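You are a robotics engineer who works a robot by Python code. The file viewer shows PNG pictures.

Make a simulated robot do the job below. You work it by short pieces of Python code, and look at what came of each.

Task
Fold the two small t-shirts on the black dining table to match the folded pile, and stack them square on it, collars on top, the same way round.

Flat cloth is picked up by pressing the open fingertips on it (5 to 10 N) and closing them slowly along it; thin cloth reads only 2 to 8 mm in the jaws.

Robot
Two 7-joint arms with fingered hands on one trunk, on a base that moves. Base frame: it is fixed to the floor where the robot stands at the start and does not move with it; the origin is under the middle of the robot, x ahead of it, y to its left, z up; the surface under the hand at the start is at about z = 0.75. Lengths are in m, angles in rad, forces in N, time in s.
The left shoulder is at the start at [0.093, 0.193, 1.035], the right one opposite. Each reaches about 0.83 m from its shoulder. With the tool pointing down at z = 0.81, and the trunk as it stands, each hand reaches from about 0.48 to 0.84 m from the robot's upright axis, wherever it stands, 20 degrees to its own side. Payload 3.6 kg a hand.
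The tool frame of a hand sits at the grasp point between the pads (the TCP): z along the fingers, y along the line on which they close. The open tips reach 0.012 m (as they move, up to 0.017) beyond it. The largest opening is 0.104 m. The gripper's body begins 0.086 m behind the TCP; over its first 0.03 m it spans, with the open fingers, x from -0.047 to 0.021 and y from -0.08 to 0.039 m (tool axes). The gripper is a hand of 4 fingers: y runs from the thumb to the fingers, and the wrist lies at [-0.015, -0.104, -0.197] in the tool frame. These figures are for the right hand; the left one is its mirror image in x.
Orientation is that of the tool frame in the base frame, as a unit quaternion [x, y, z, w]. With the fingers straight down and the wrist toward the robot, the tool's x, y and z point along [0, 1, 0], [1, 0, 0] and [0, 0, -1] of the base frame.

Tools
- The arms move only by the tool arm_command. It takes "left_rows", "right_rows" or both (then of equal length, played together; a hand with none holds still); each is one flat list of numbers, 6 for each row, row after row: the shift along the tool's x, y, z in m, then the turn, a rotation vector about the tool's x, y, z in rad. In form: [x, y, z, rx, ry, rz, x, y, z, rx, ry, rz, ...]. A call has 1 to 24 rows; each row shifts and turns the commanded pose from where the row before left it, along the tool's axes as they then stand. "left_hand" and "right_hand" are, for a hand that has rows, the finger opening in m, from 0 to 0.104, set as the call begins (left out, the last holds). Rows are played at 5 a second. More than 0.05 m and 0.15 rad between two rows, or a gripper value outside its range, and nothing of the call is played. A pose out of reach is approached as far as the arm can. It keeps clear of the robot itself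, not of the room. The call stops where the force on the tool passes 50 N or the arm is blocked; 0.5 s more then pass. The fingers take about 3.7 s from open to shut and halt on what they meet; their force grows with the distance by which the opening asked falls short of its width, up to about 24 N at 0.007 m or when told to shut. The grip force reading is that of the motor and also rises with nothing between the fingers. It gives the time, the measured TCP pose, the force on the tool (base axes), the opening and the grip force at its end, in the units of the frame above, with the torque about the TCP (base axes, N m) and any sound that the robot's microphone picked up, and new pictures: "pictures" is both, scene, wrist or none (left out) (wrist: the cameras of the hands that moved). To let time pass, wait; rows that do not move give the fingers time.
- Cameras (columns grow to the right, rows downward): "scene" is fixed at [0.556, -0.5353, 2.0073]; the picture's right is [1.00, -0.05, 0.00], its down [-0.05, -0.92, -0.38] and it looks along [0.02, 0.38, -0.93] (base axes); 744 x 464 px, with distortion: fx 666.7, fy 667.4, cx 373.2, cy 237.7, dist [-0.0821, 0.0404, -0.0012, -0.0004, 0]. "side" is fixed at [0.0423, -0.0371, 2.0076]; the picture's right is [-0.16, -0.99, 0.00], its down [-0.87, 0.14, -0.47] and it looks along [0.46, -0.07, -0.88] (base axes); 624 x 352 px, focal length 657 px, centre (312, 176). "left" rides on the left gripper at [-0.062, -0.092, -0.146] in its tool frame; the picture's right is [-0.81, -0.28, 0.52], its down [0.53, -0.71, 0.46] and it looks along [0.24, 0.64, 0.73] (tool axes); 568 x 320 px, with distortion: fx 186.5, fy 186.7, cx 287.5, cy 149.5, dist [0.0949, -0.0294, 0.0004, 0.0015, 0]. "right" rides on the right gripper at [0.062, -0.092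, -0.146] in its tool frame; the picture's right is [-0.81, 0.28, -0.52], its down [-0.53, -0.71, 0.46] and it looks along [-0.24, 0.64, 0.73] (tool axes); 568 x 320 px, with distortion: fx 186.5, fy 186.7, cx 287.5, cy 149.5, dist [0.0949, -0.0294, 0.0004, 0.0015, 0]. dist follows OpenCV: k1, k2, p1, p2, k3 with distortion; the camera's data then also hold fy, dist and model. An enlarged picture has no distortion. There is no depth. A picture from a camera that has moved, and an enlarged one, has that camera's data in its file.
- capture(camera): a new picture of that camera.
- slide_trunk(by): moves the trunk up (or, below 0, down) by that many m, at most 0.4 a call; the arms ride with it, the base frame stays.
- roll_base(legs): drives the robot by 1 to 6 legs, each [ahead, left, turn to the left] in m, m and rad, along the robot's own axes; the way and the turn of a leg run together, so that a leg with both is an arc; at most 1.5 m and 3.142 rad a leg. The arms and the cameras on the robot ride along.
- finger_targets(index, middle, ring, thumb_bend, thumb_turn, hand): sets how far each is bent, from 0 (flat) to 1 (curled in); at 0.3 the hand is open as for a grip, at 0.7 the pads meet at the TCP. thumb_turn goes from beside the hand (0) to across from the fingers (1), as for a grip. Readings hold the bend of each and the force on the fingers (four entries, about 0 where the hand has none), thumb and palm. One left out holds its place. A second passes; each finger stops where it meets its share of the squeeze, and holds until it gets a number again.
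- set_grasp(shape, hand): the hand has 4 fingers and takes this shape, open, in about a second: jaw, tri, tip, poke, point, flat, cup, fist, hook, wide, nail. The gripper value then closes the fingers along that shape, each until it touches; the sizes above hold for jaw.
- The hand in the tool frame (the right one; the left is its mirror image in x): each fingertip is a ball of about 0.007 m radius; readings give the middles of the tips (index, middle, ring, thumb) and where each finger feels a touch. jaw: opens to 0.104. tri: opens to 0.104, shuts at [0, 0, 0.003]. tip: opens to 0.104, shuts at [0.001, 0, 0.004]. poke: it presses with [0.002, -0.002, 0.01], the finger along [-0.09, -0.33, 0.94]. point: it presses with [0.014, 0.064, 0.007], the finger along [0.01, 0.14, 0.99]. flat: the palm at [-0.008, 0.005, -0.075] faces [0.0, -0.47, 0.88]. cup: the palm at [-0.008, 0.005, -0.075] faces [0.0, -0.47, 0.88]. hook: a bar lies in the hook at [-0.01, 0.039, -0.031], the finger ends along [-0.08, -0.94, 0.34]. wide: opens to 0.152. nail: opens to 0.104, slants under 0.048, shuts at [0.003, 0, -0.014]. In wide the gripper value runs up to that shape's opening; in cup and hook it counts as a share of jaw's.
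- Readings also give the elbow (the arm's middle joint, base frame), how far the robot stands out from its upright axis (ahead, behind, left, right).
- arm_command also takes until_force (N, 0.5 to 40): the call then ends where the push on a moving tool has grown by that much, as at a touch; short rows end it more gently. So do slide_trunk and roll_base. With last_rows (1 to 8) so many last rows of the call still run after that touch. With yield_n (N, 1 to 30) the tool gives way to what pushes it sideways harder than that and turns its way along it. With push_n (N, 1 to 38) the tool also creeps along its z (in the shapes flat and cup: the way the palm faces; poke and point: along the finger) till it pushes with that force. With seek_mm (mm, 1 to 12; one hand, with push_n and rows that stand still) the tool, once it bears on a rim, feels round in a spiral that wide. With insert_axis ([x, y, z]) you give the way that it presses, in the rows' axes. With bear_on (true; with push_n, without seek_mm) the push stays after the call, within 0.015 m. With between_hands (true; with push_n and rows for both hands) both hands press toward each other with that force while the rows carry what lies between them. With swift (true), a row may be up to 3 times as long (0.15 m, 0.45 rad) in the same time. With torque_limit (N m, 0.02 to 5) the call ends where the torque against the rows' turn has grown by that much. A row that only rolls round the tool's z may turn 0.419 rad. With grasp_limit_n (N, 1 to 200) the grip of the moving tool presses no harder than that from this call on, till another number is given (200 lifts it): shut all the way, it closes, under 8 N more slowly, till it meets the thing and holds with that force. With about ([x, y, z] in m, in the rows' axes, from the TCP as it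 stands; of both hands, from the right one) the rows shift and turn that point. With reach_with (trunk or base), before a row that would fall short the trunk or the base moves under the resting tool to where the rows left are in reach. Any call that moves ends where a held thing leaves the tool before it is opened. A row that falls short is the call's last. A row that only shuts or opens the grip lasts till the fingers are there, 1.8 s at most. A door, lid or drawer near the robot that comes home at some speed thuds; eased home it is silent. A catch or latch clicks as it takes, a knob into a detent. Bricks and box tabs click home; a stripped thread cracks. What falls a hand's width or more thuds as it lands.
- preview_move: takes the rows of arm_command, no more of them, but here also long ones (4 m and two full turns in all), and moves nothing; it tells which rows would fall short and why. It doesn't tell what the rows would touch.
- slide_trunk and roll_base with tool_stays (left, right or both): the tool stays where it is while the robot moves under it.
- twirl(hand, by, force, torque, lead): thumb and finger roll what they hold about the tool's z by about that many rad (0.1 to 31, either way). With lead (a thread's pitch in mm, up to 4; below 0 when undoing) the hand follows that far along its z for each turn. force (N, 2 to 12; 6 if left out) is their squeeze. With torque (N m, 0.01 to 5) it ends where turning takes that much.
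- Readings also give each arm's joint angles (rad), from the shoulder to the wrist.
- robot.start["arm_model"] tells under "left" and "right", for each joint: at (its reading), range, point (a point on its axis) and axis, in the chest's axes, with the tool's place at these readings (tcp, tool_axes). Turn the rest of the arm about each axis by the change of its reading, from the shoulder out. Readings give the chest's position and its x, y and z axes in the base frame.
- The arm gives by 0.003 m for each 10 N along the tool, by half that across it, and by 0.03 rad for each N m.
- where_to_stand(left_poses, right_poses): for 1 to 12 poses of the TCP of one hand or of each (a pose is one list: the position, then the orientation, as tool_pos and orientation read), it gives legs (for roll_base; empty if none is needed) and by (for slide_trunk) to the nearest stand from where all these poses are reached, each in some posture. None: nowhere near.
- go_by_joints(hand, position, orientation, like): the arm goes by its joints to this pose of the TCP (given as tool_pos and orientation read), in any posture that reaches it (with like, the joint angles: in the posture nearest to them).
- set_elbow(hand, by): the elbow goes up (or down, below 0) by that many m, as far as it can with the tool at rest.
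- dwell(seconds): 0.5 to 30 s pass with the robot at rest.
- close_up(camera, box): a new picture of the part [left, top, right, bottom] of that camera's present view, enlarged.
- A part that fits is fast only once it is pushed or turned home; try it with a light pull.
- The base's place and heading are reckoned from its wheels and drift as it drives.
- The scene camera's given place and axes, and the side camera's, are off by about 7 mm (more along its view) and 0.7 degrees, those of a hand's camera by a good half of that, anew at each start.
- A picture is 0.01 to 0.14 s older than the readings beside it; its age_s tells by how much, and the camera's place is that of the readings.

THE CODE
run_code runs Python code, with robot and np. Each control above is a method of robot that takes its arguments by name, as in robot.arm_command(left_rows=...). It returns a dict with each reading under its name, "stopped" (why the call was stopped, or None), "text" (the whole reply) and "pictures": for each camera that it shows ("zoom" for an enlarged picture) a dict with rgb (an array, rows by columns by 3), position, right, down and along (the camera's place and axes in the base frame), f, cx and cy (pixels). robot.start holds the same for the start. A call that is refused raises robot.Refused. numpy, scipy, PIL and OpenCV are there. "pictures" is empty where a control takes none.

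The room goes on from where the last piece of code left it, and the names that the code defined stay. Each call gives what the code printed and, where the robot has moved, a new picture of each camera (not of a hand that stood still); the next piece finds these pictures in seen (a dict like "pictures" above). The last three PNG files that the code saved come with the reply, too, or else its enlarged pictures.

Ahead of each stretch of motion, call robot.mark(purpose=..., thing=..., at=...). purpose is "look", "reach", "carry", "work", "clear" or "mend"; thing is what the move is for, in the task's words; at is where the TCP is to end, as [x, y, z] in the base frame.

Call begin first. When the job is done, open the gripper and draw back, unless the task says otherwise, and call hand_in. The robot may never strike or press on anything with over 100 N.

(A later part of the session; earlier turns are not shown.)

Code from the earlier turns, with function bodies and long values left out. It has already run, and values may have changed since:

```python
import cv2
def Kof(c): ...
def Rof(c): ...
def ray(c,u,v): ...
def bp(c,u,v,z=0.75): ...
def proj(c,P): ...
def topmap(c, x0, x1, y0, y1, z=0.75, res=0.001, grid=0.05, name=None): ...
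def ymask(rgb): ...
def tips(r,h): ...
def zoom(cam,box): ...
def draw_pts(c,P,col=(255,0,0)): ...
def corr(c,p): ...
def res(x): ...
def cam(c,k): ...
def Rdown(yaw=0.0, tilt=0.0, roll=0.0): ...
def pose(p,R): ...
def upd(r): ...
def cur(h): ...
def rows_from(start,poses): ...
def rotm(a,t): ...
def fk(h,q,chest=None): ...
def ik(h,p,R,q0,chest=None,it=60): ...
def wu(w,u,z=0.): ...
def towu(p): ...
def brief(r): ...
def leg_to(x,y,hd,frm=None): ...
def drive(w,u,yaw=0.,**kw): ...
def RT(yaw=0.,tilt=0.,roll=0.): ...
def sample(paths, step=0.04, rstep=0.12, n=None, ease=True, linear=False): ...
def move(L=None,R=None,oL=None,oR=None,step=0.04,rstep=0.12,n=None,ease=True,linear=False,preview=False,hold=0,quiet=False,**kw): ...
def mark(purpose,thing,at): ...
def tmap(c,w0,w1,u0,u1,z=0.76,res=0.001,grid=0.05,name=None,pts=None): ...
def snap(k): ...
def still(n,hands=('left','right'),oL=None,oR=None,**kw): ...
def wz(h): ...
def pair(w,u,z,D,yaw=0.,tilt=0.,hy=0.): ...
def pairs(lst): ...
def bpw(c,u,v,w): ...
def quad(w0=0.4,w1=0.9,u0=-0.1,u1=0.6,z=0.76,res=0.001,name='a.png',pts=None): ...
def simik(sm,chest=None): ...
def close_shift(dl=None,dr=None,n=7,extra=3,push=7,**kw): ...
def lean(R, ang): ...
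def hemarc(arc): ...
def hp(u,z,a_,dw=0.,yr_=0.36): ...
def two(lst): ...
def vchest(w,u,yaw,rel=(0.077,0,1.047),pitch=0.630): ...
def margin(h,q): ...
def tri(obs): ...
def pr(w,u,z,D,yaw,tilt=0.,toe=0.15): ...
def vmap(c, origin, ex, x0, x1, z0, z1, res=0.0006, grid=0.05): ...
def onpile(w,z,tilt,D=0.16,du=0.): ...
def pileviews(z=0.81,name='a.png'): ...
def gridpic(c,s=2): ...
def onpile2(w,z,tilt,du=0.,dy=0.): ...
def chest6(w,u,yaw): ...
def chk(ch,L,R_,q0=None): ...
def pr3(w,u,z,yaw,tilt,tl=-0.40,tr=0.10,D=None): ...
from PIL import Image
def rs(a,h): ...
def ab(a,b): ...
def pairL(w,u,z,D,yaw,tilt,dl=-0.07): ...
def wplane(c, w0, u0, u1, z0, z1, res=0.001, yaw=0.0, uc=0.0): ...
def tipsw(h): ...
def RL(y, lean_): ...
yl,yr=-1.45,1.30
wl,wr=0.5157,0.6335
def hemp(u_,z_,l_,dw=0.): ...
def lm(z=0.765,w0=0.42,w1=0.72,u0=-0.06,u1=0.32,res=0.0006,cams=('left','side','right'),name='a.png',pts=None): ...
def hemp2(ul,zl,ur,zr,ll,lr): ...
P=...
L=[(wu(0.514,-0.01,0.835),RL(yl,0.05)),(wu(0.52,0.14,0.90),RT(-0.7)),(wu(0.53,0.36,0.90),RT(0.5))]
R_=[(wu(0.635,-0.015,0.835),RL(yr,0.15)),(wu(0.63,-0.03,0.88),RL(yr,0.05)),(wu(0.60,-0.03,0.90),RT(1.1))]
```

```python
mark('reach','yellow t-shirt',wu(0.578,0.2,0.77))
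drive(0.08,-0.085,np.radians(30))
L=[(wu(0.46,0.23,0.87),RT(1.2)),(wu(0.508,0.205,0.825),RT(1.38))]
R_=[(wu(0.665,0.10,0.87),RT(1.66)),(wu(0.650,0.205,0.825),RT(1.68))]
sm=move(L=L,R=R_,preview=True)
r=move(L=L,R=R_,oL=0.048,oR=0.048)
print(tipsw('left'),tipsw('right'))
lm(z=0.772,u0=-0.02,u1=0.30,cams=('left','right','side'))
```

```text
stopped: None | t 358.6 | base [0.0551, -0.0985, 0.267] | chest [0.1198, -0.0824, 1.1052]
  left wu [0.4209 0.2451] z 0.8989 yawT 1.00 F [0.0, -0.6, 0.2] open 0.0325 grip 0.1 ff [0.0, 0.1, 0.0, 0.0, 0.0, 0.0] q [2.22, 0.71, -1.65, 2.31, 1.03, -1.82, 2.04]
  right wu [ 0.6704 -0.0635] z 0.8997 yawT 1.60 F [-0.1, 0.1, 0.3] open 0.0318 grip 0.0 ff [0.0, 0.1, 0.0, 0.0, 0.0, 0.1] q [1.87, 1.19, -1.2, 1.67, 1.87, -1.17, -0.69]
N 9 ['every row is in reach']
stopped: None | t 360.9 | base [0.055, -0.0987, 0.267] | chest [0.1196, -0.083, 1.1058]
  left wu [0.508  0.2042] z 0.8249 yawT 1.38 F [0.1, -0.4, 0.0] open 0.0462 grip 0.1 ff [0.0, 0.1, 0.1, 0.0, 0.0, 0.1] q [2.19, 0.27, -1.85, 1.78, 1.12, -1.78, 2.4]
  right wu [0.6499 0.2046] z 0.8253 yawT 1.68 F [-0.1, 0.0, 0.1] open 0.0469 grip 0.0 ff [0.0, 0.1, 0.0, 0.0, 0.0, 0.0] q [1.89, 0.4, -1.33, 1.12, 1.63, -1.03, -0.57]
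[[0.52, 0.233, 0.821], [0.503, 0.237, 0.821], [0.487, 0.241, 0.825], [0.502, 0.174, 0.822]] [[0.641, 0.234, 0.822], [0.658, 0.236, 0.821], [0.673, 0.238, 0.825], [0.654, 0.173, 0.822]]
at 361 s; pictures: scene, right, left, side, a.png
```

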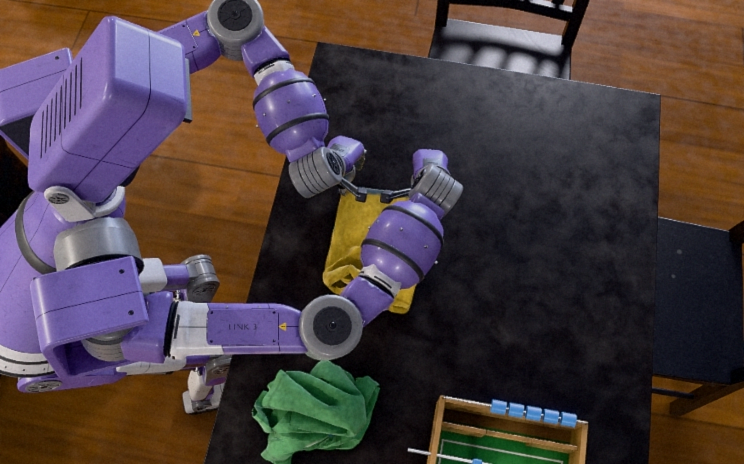

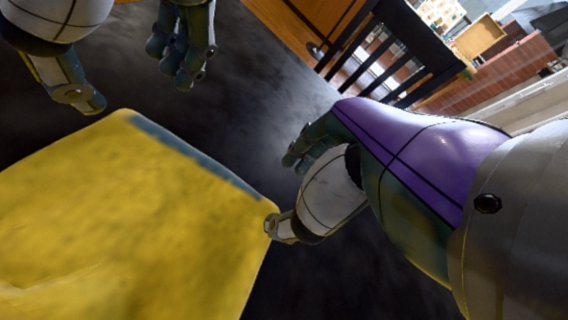

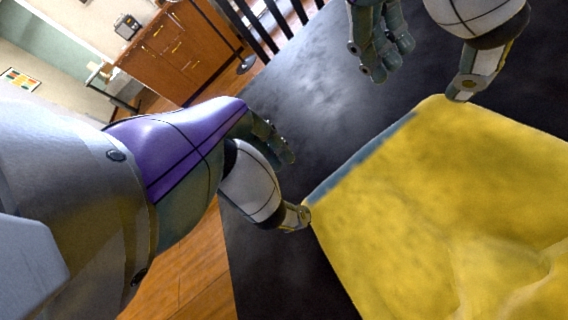

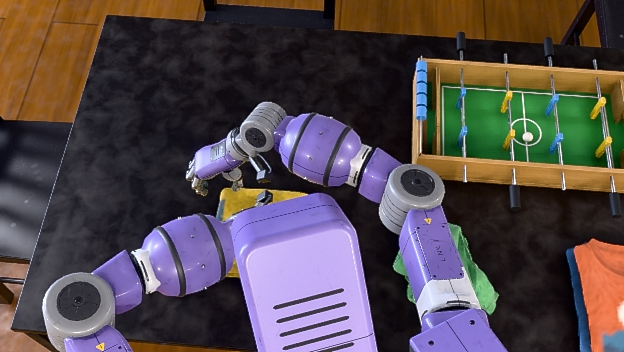

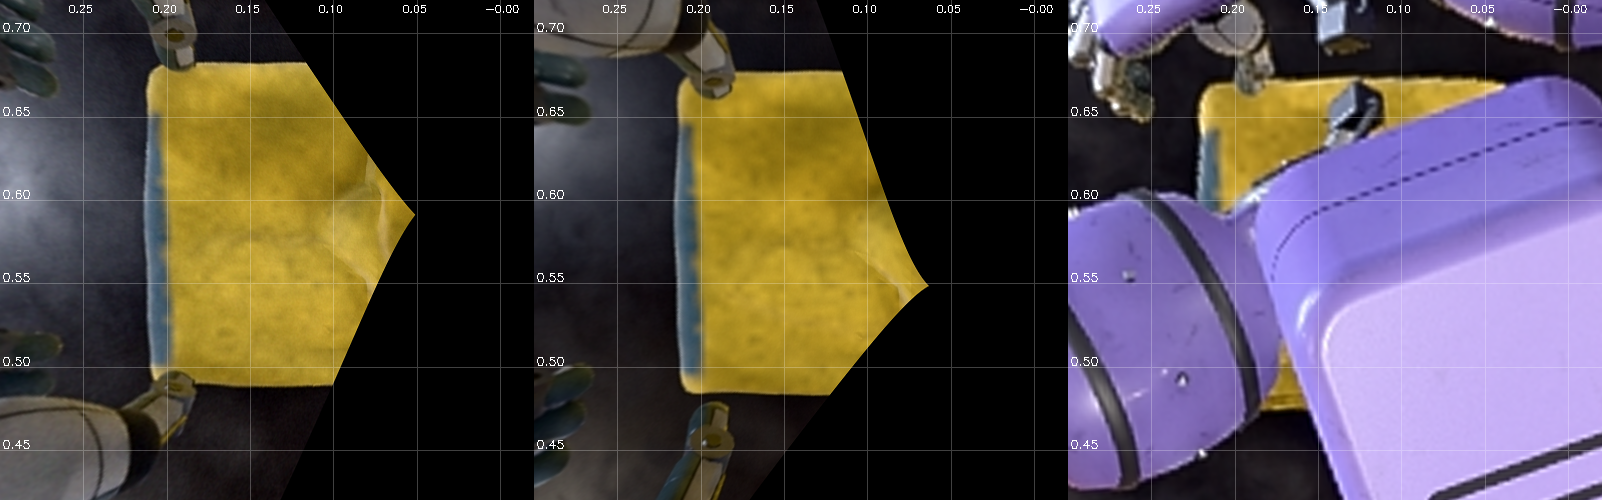

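```python
r=move(L=[(wu(0.5125,0.203,0.785),RT(1.38))],R=[(wu(0.6555,0.203,0.785),RT(1.68))],step=0.02,quiet=True)
still(7,push_n=7)
close_shift(-0.02,-0.02,n=8)
Image.fromarray(np.hstack([rs(wz('left'),500),rs(wz('right'),500)])).save('a.png')
```

```text
stopped: None | t 364.3 | base [0.0551, -0.0987, 0.267] | chest [0.1194, -0.083, 1.1043]
  left wu [0.5123 0.2035] z 0.7691 yawT 1.38 F [0.0, -0.4, 4.6] open 0.0465 grip 0.0 ff [0.1, 0.1, 0.0, 0.0, 0.0, 0.0] q [2.1, 0.22, -1.92, 1.7, 1.04, -1.7, 2.42]
  right wu [0.6551 0.203 ] z 0.7698 yawT 1.68 F [0.4, 0.2, 3.6] open 0.0473 grip 0.1 ff [0.1, 0.0, 0.0, 0.0, 0.1, 0.1] q [1.8, 0.36, -1.32, 1.02, 1.62, -0.96, -0.69]
stopped: None | t 367.4 | base [0.0551, -0.0987, 0.267] | chest [0.1192, -0.0832, 1.1042]
  left wu [0.5097 0.1843] z 0.7695 yawT 1.38 F [0.8, 0.8, 7.1] open 0.0 grip 23.7 ff [0.0, 0.1, 0.1, 0.0, 0.0, 0.0] q [2.09, 0.19, -1.91, 1.71, 1.04, -1.74, 2.46]
  right wu [0.6572 0.1835] z 0.7687 yawT 1.68 F [-0.8, 0.1, 6.7] open 0.0 grip 23.8 ff [0.0, 0.0, 0.1, 0.0, 0.0, 0.1] q [1.78, 0.43, -1.31, 1.09, 1.62, -0.97, -0.68]
left [[-0.0053, 0.0042, 0.0042], [0.0116, 0.0055, 0.005], [0.027, -0.0003, -0.0009], [0.0001, -0.0135, 0.0034]]
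right [[0.0068, 0.003, 0.0042], [-0.0122, 0.0032, 0.0038], [-0.0271, -0.0005, 0.0004], [0.0005, -0.0144, 0.0029]]
at 369 s; pictures: scene, right, left, side, a.png
```

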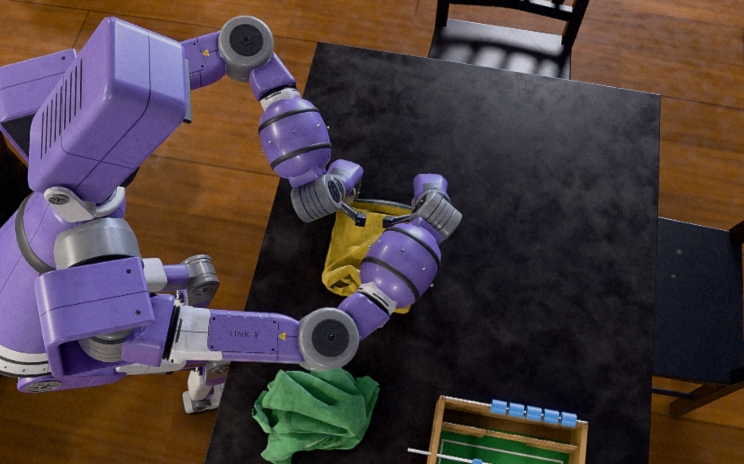

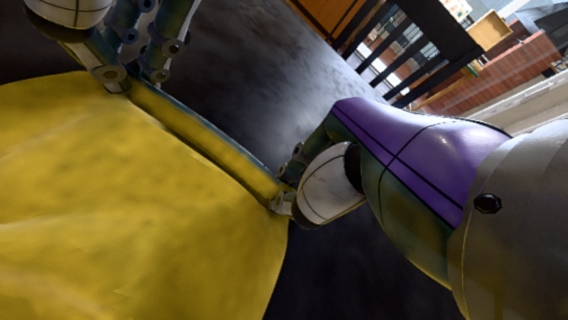

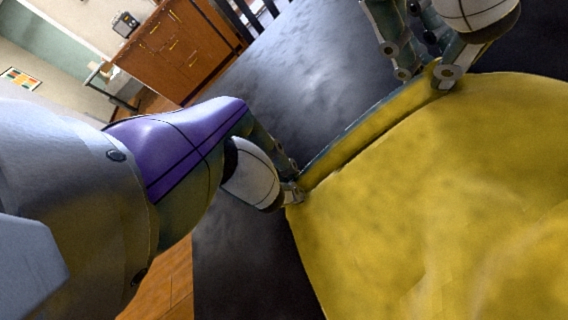

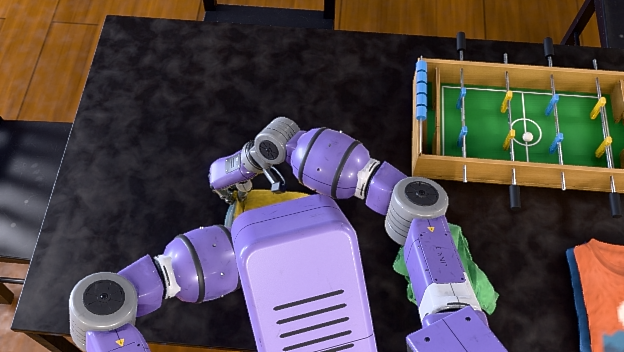

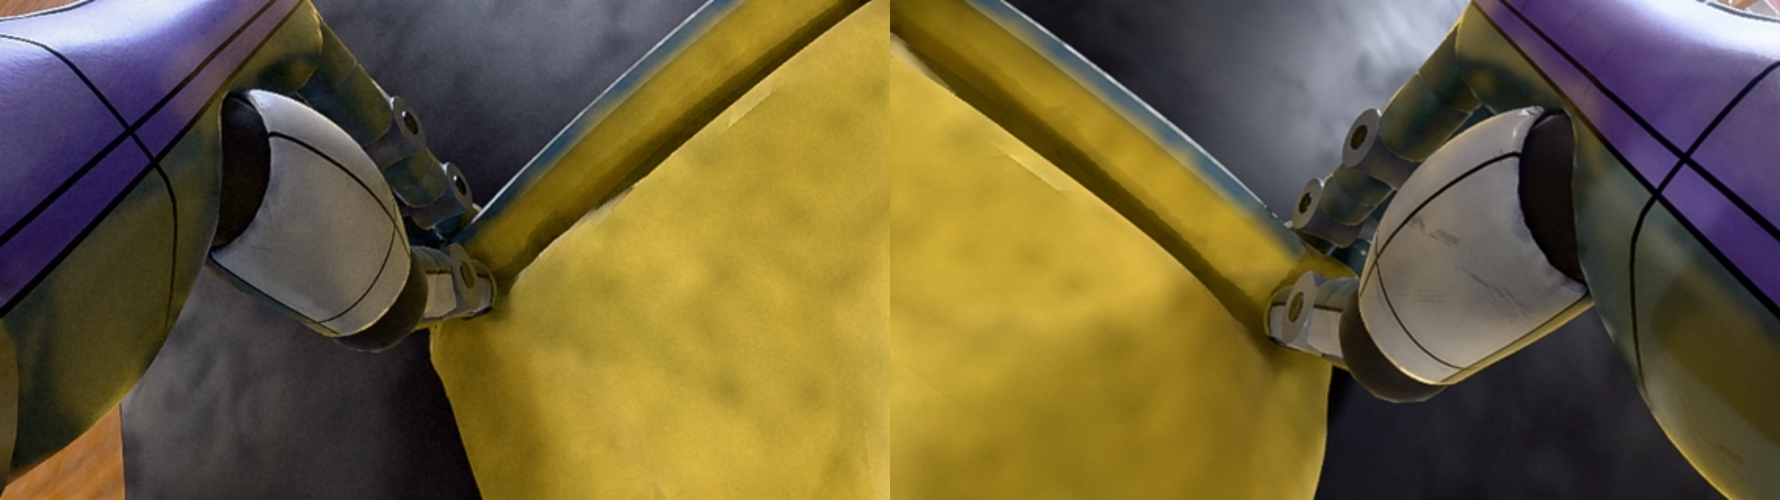

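```python
D2=0.148
P=two([pr(0.5835,0.182,0.80,D2,1.555),pr(0.583,0.15,0.90,D2,1.53,0.03),pr(0.575,0.13,1.02,D2,1.35,0.1),pr(0.56,0.15,1.10,D2,0.95,0.18),pr(0.555,0.19,1.13,D2,0.524,0.22)])
move(**P,preview=True)
mark('carry','yellow t-shirt',wu(0.40,-0.6,0.824))
r=move(**P,step=0.035)
z1=zoom('left',[270,100,568,320])['rgb']; z2=zoom('right',[0,100,298,320])['rgb']
Image.fromarray(np.hstack([rs(z1,520),rs(z2,520)])).save('a.png')
```

```text
N 16 ['every row is in reach']
stopped: None | t 376.6 | base [0.0551, -0.0987, 0.267] | chest [0.1198, -0.0829, 1.1047]
  left wu [0.5199 0.255 ] z 1.1262 yawT 0.37 F [0.1, -2.1, -0.3] open 0.0 grip 23.9 ff [0.1, 0.0, 0.0, 0.1, 0.0, 0.1] q [2.63, 0.71, -1.48, 1.92, 1.29, -1.42, 1.11]
  right wu [0.593  0.1253] z 1.1271 yawT 0.67 F [-0.4, 1.7, -0.4] open 0.0 grip 24.0 ff [0.1, 0.0, 0.1, 0.0, 0.0, 0.1] q [2.46, 0.66, -1.27, 1.91, 1.2, -1.54, 1.06]
at 377 s; pictures: scene, right, left, side, a.png
```

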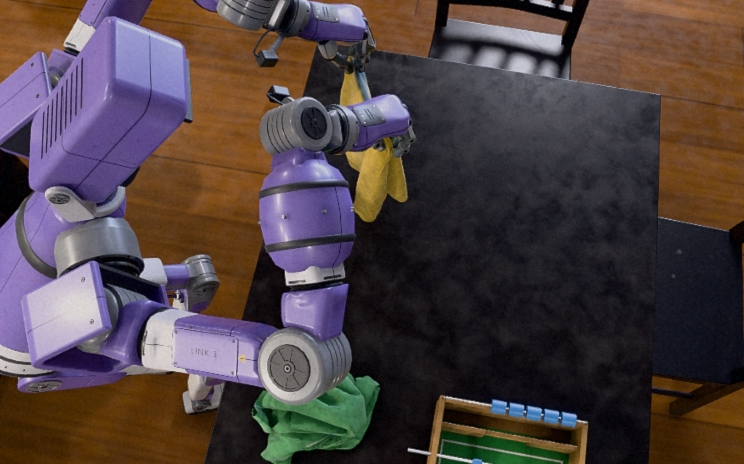

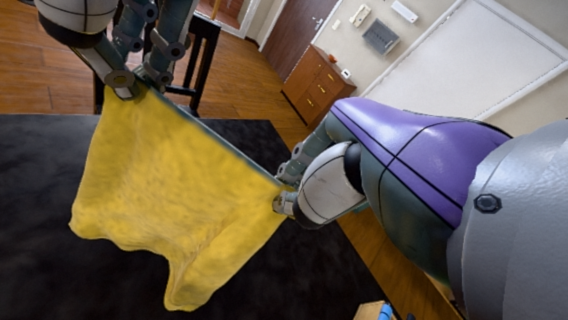

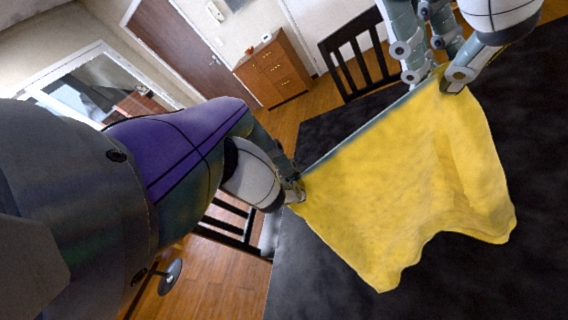

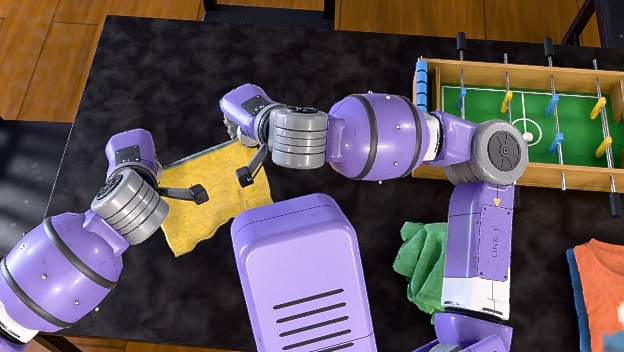

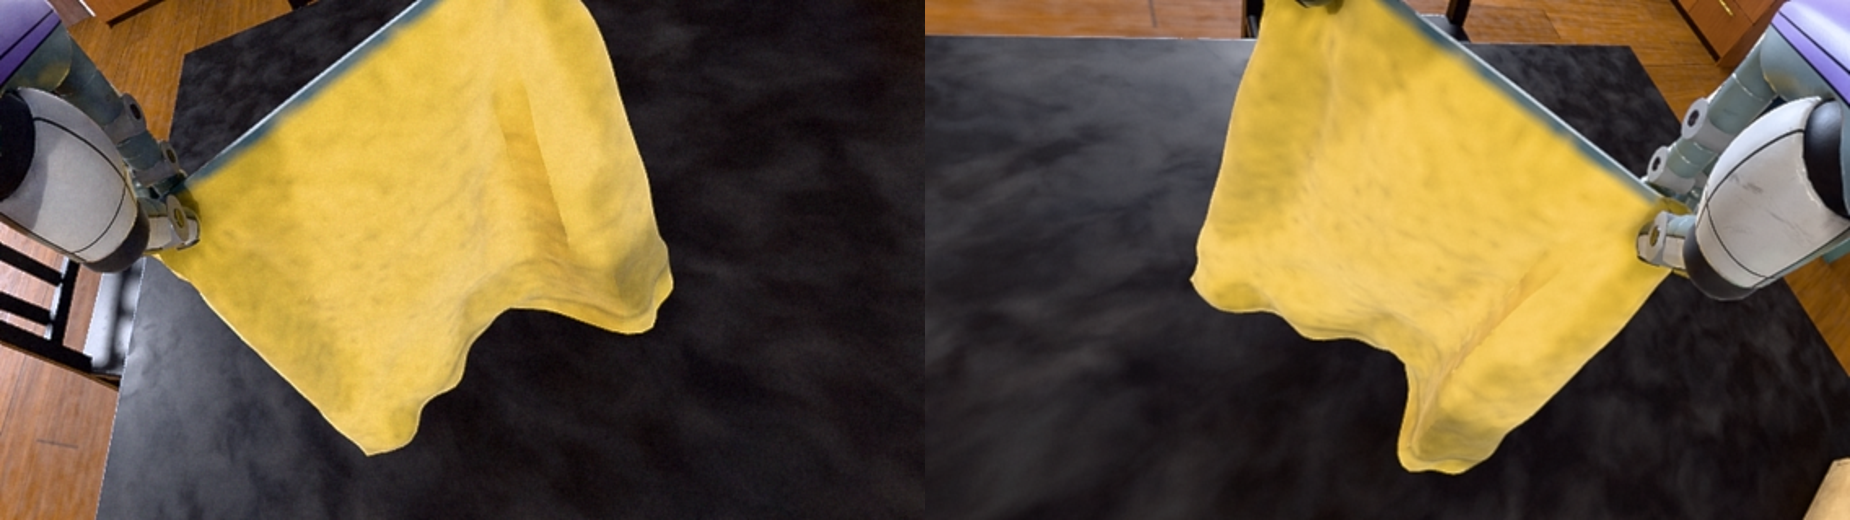

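```python
cl=snap('left'); cr=snap('right'); cs=snap('scene'); cd=snap('side')
def up(c,box,k=4):
    a=c['rgb'][box[1]:box[3],box[0]:box[2]]; im=np.array(Image.fromarray(a).resize((a.shape[1]*k,a.shape[0]*k),Image.BICUBIC))
    for x in range(-(-box[0]//20)*20,box[2],20):
        cv2.line(im,(int((x-box[0]+.5)*k),0),(int((x-box[0]+.5)*k),im.shape[0]),(130,130,130),1); cv2.putText(im,str(x),(int((x-box[0]+.5)*k)+2,10),0,0.35,(255,255,255))
    for y in range(-(-box[1]//20)*20,box[3],20):
        cv2.line(im,(0,int((y-box[1]+.5)*k)),(im.shape[1],int((y-box[1]+.5)*k)),(130,130,130),1); cv2.putText(im,str(y),(0,int((y-box[1]+.5)*k)-2),0,0.35,(255,255,255))
    return im
Image.fromarray(np.hstack([up(cl,[320,160,540,320]),up(cr,[40,160,260,320])])).save('a.png')
Image.fromarray(np.hstack([up(cs,[300,60,460,240]),up(cd,[130,100,310,280])])).save('b.png')
```

```text
at 377 s; pictures: a.png, b.png
```

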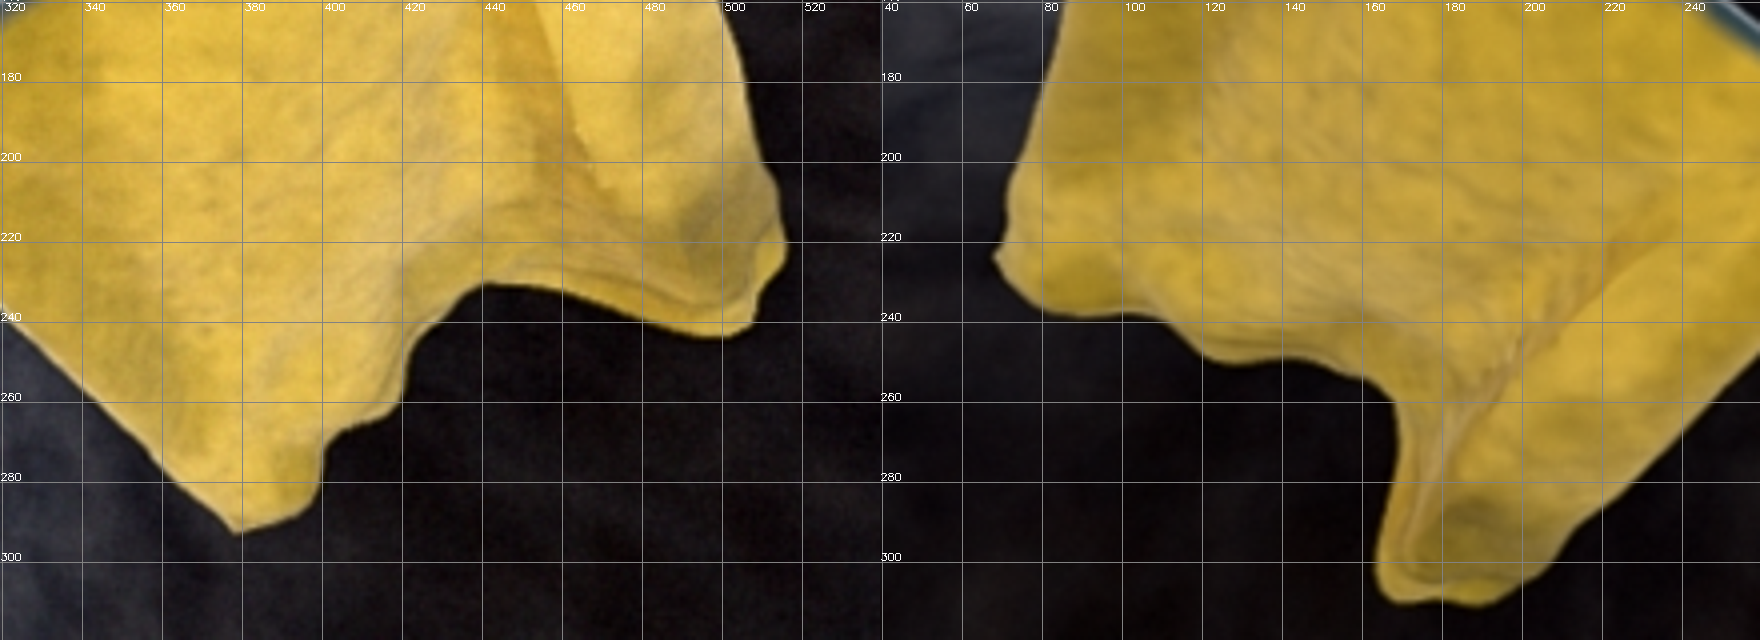

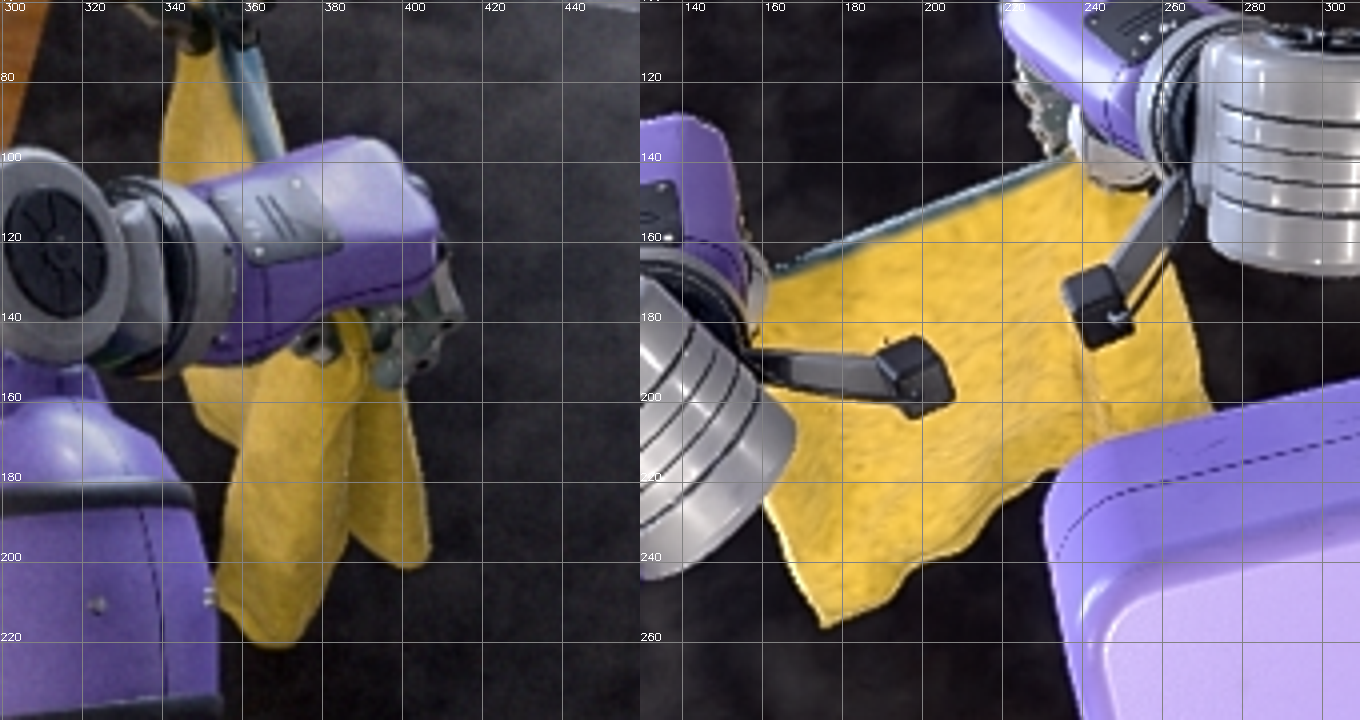

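```python
def relh(p):
    pl,pr_=cur('left')[0],cur('right')[0]; m=(pl+pr_)/2; d=(pl-pr_); d[2]=0; d/=np.linalg.norm(d); f=np.array([d[1],-d[0],0]); q=wu(*p)-m
    return np.array([q@f,q@d,q[2]]).round(3)
for nm,a,b in(('Lcorner',(378,292),(68,224)),('L2',(396,287),(82,237)),('m1',(418,261),(122,249)),('m2',(441,230),(166,257)),('Rfront',(503,242),(166,309)),('R2',(516,222),(190,311))):
    p,e=tri([(cl,a),(cr,b)]); print(nm,relh(p),e)
print(tri([(cl,(378,292)),(cr,(68,224)),(cd,(176,256))]))
```

```text
Lcorner [-0.046  0.091 -0.217] [0.7 0.8]
L2 [-0.052  0.066 -0.209] [0.1 0.1]
m1 [-0.044  0.023 -0.203] [0.5 0.6]
m2 [-0.031 -0.025 -0.195] [0.2 0.2]
Rfront [-0.066 -0.064 -0.207] [1.5 1.4]
R2 [-0.058 -0.089 -0.202] [1.4 1.2]
(array([0.4736, 0.2612, 0.871 ]), array([3.4, 2.4, 1.5]))
at 377 s; pictures: none, as the robot has not moved
```

```python
mark('carry','yellow t-shirt',wu(0.40,-0.6,0.824))
drive(-0.07,-0.575,0.05)
pileviews(z=0.785)
```

```text
stopped: None | t 381.4 | base [-0.2001, -0.5436, -0.177] | chest [-0.1368, -0.5534, 1.1048]
  left wu [ 0.4776 -0.459 ] z 1.1267 yawT -0.07 F [-1.0, -2.4, 0.0] open 0.0 grip 24.2 ff [0.1, 0.0, 0.1, 0.0, 0.1, 0.1] q [2.63, 0.71, -1.48, 1.92, 1.29, -1.43, 1.11]
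  right wu [ 0.4876 -0.6076] z 1.1273 yawT 0.23 F [0.5, 1.8, -0.3] open 0.0 grip 24.7 ff [0.0, 0.1, 0.1, 0.1, 0.0, 0.0] q [2.46, 0.66, -1.27, 1.91, 1.2, -1.54, 1.06]
at 383 s; pictures: scene, right, left, side, a.png
```

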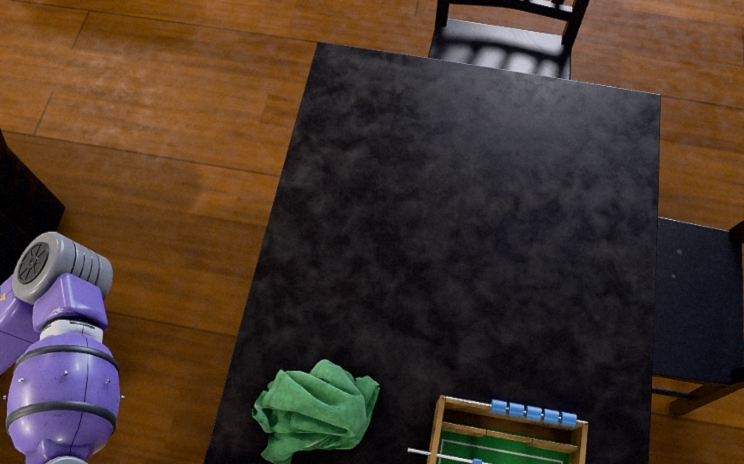

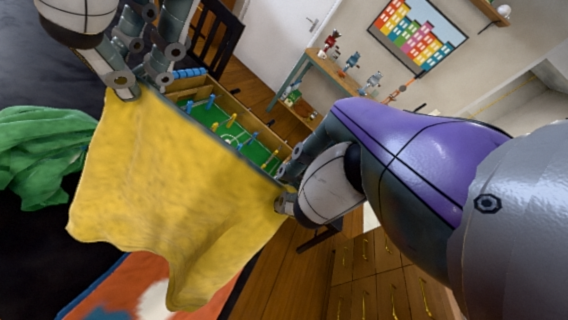

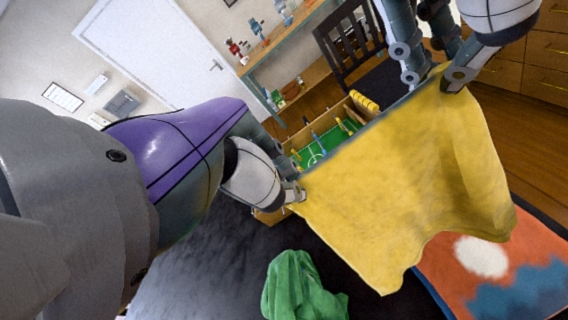

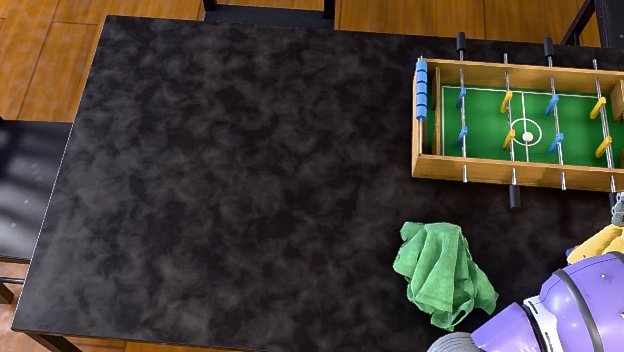

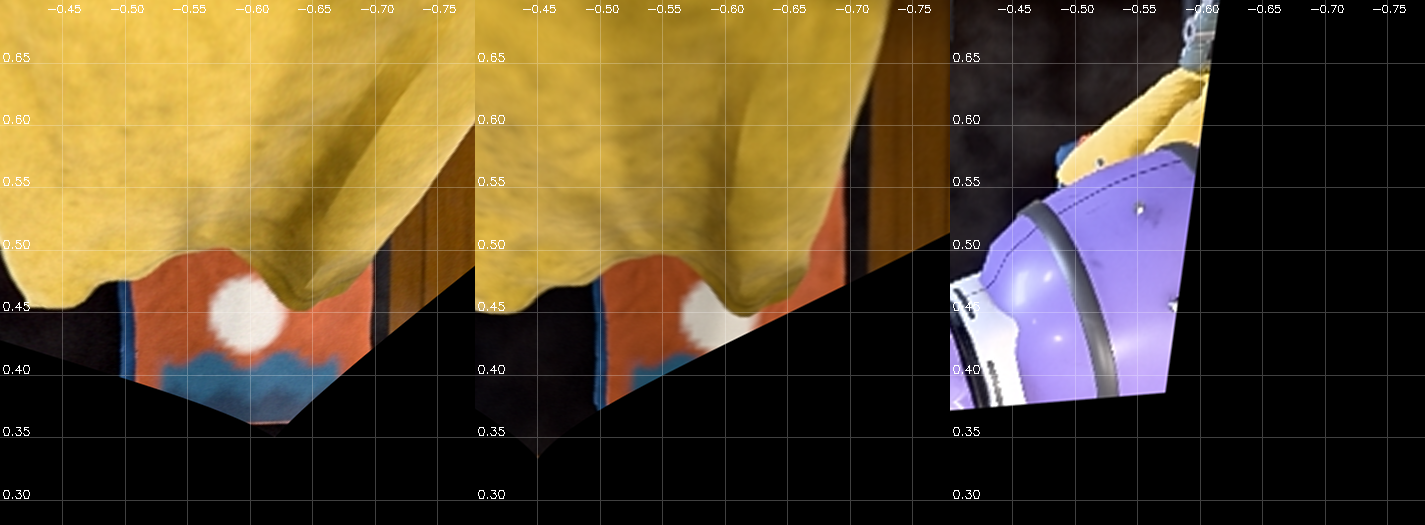

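```python
D2=0.1455; du=-0.003
P=two([onpile2(w_,z_,t_,du) for w_,z_,t_ in((0.58,1.10,0.25),(0.635,1.05,0.28),(0.643,1.005,0.3))])
move(**P,preview=True)
r=move(**P,step=0.03)
cl=snap('left'); cr=snap('right')
Image.fromarray(np.hstack([up(cl,[320,160,560,320]),up(cr,[20,160,260,320])])).save('b.png')
pileviews(z=0.785)
```

```text
N 7 ['every row is in reach']
stopped: None | t 385.8 | base [-0.1998, -0.5433, -0.177] | chest [-0.1363, -0.5524, 1.107]
  left wu [ 0.6402 -0.5196] z 1.0052 yawT -0.11 F [-0.3, -1.5, 0.0] open 0.0 grip 23.9 ff [0.0, 0.0, 0.1, 0.0, 0.0, 0.1] q [2.32, 0.38, -1.62, 1.39, 0.94, -1.03, 1.05]
  right wu [ 0.6465 -0.665 ] z 1.0052 yawT 0.19 F [0.7, 1.3, -0.2] open 0.0 grip 23.8 ff [0.0, 0.0, 0.0, 0.0, 0.0, 0.0] q [2.15, 0.67, -1.37, 1.52, 0.91, -1.08, 0.83]
at 386 s; pictures: scene, right, left, side, b.png, a.png
```

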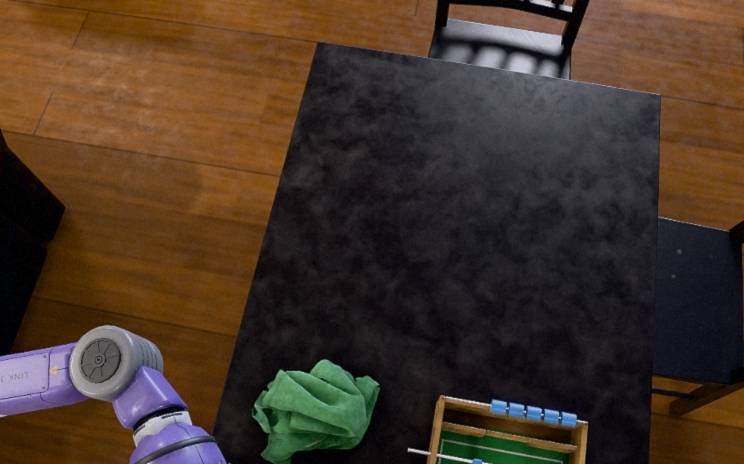

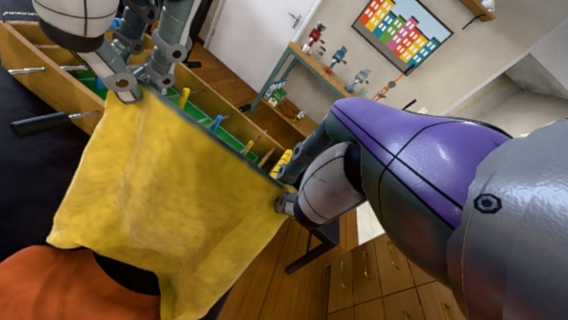

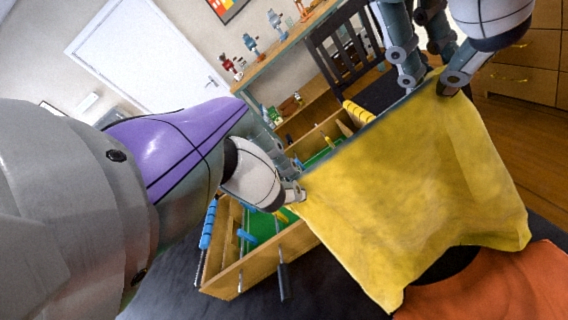

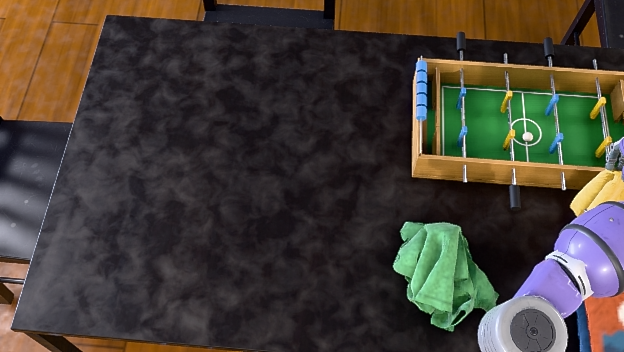

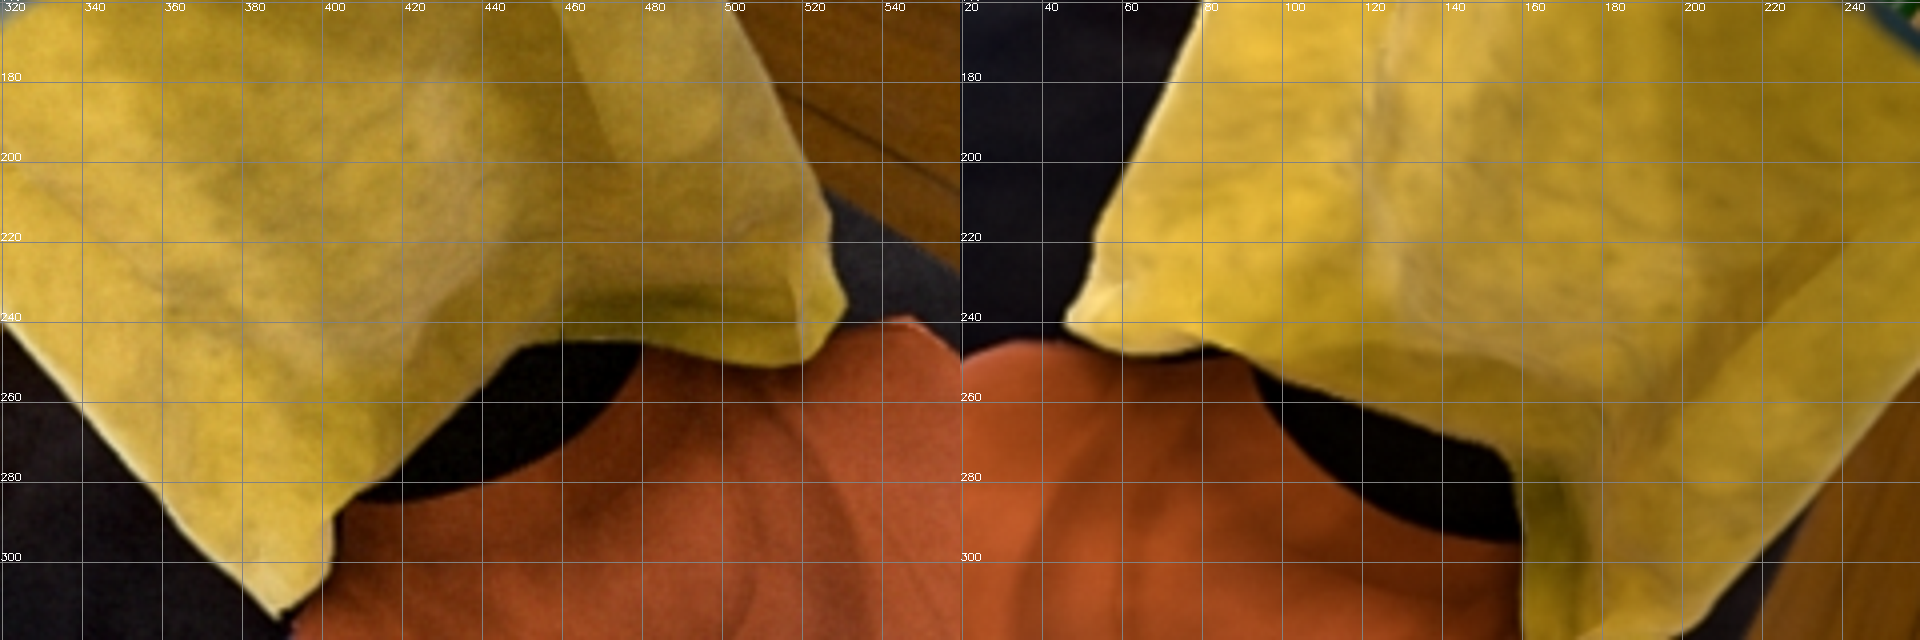

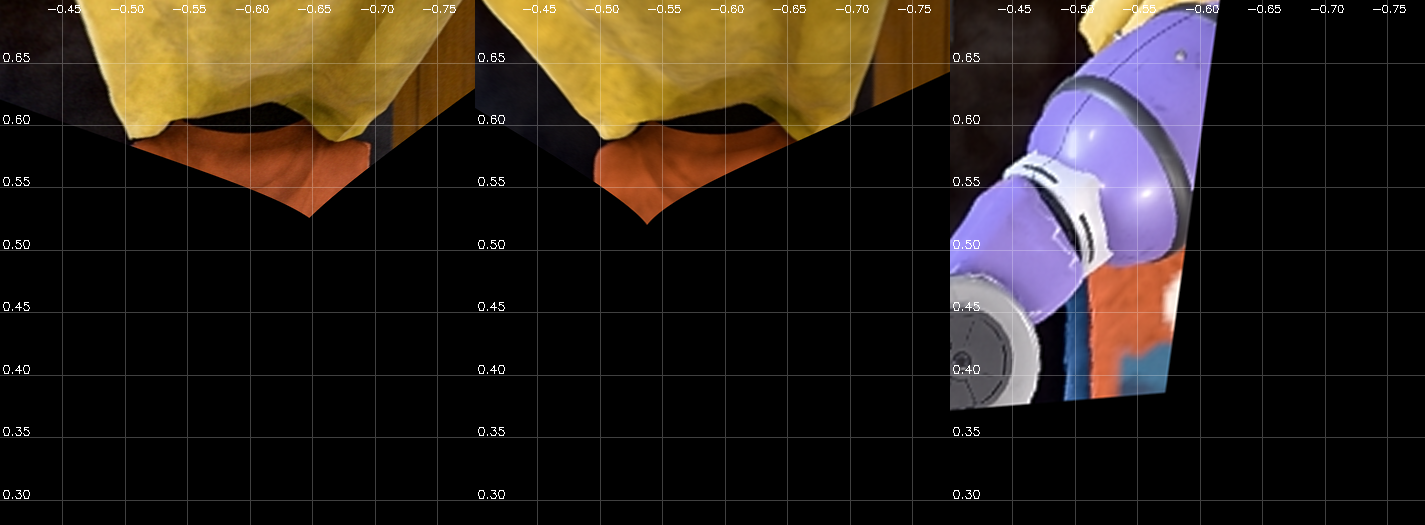

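```python
P=two([onpile2(w_,z_,t_,du) for w_,z_,t_ in((0.638,0.990,0.3),(0.60,0.962,0.3),(0.545,0.925,0.27),(0.47,0.872,0.2),(0.425,0.842,0.12))])
move(**P,preview=True)
r=move(**P,step=0.025)
pileviews(z=0.805)
```

```text
N 8 ['every row is in reach']
stopped: None | t 389.2 | base [-0.1998, -0.5433, -0.177] | chest [-0.136, -0.5524, 1.1051]
  left wu [ 0.4226 -0.5286] z 0.841 yawT -0.11 F [-0.2, -1.1, 0.4] open 0.0 grip 23.8 ff [0.1, 0.0, 0.0, 0.0, 0.0, 0.1] q [2.11, 0.56, -1.79, 2.2, 0.63, -1.39, 1.63]
  right wu [ 0.4276 -0.6734] z 0.8422 yawT 0.19 F [0.6, 1.1, -0.2] open 0.0 grip 24.3 ff [0.0, 0.0, 0.1, 0.0, 0.0, 0.0] q [1.86, 0.99, -1.52, 2.34, 0.59, -1.31, 1.34]
at 390 s; pictures: scene, right, left, side, a.png
```

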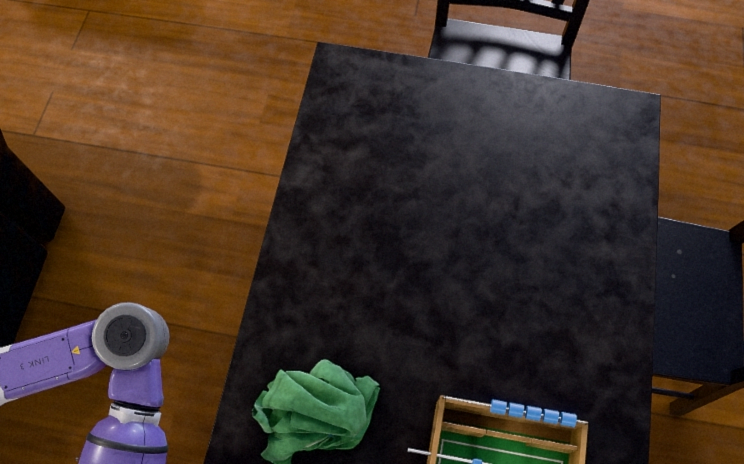

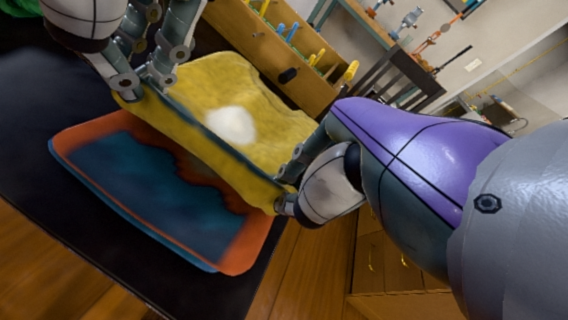

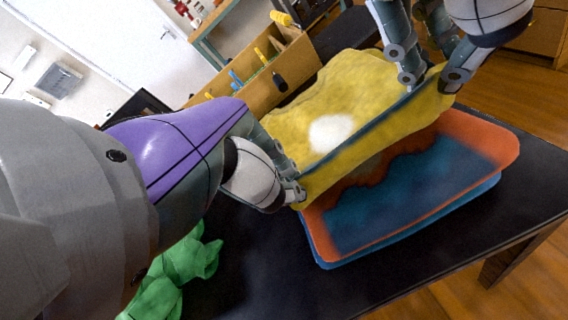

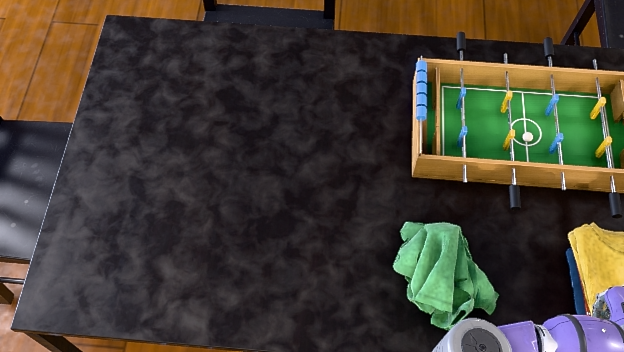

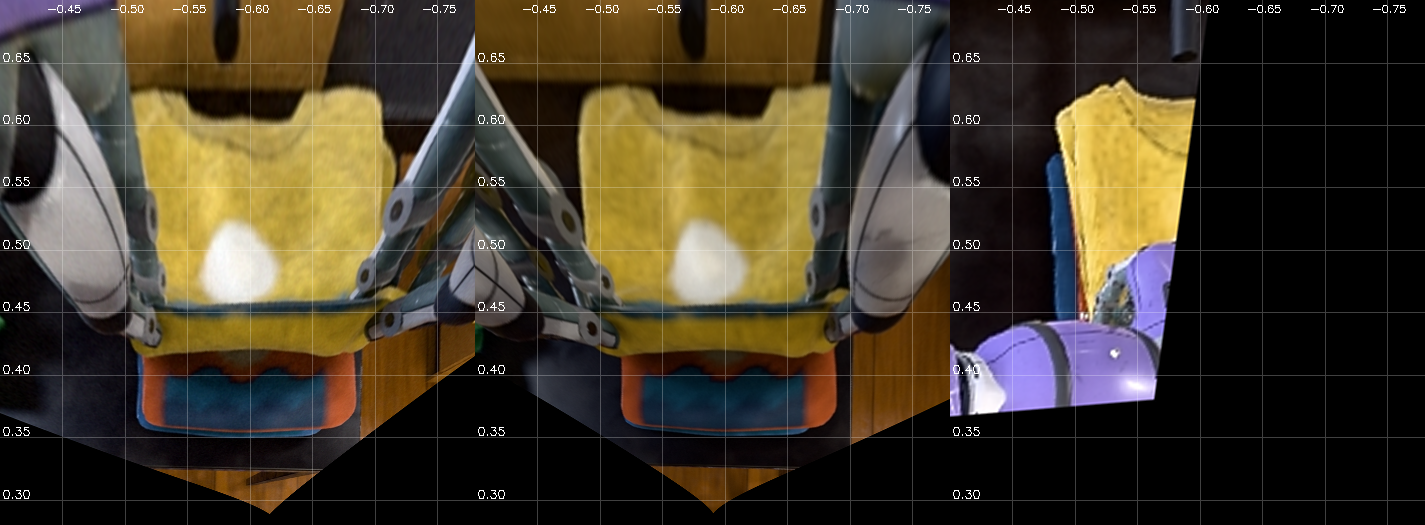

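```python
P=two([onpile2(w_,z_,t_,du) for w_,z_,t_ in((0.408,0.832,0.14),(0.401,0.823,0.16))])
r=move(**P,step=0.01)
pileviews(z=0.812)
```

```text
stopped: None | t 391.0 | base [-0.1998, -0.5433, -0.177] | chest [-0.1361, -0.5524, 1.1051]
  left wu [ 0.3983 -0.5291] z 0.8241 yawT -0.11 F [0.3, -1.6, 1.0] open 0.0 grip 23.9 ff [0.0, 0.0, 0.0, 0.0, 0.0, 0.0] q [2.05, 0.57, -1.83, 2.28, 0.49, -1.45, 1.7]
  right wu [ 0.4039 -0.6748] z 0.823 yawT 0.19 F [1.0, 1.2, 0.3] open 0.0 grip 24.3 ff [0.0, 0.0, 0.0, 0.0, 0.0, 0.0] q [1.78, 1.01, -1.56, 2.42, 0.42, -1.34, 1.4]
at 393 s; pictures: scene, right, left, side, a.png
```

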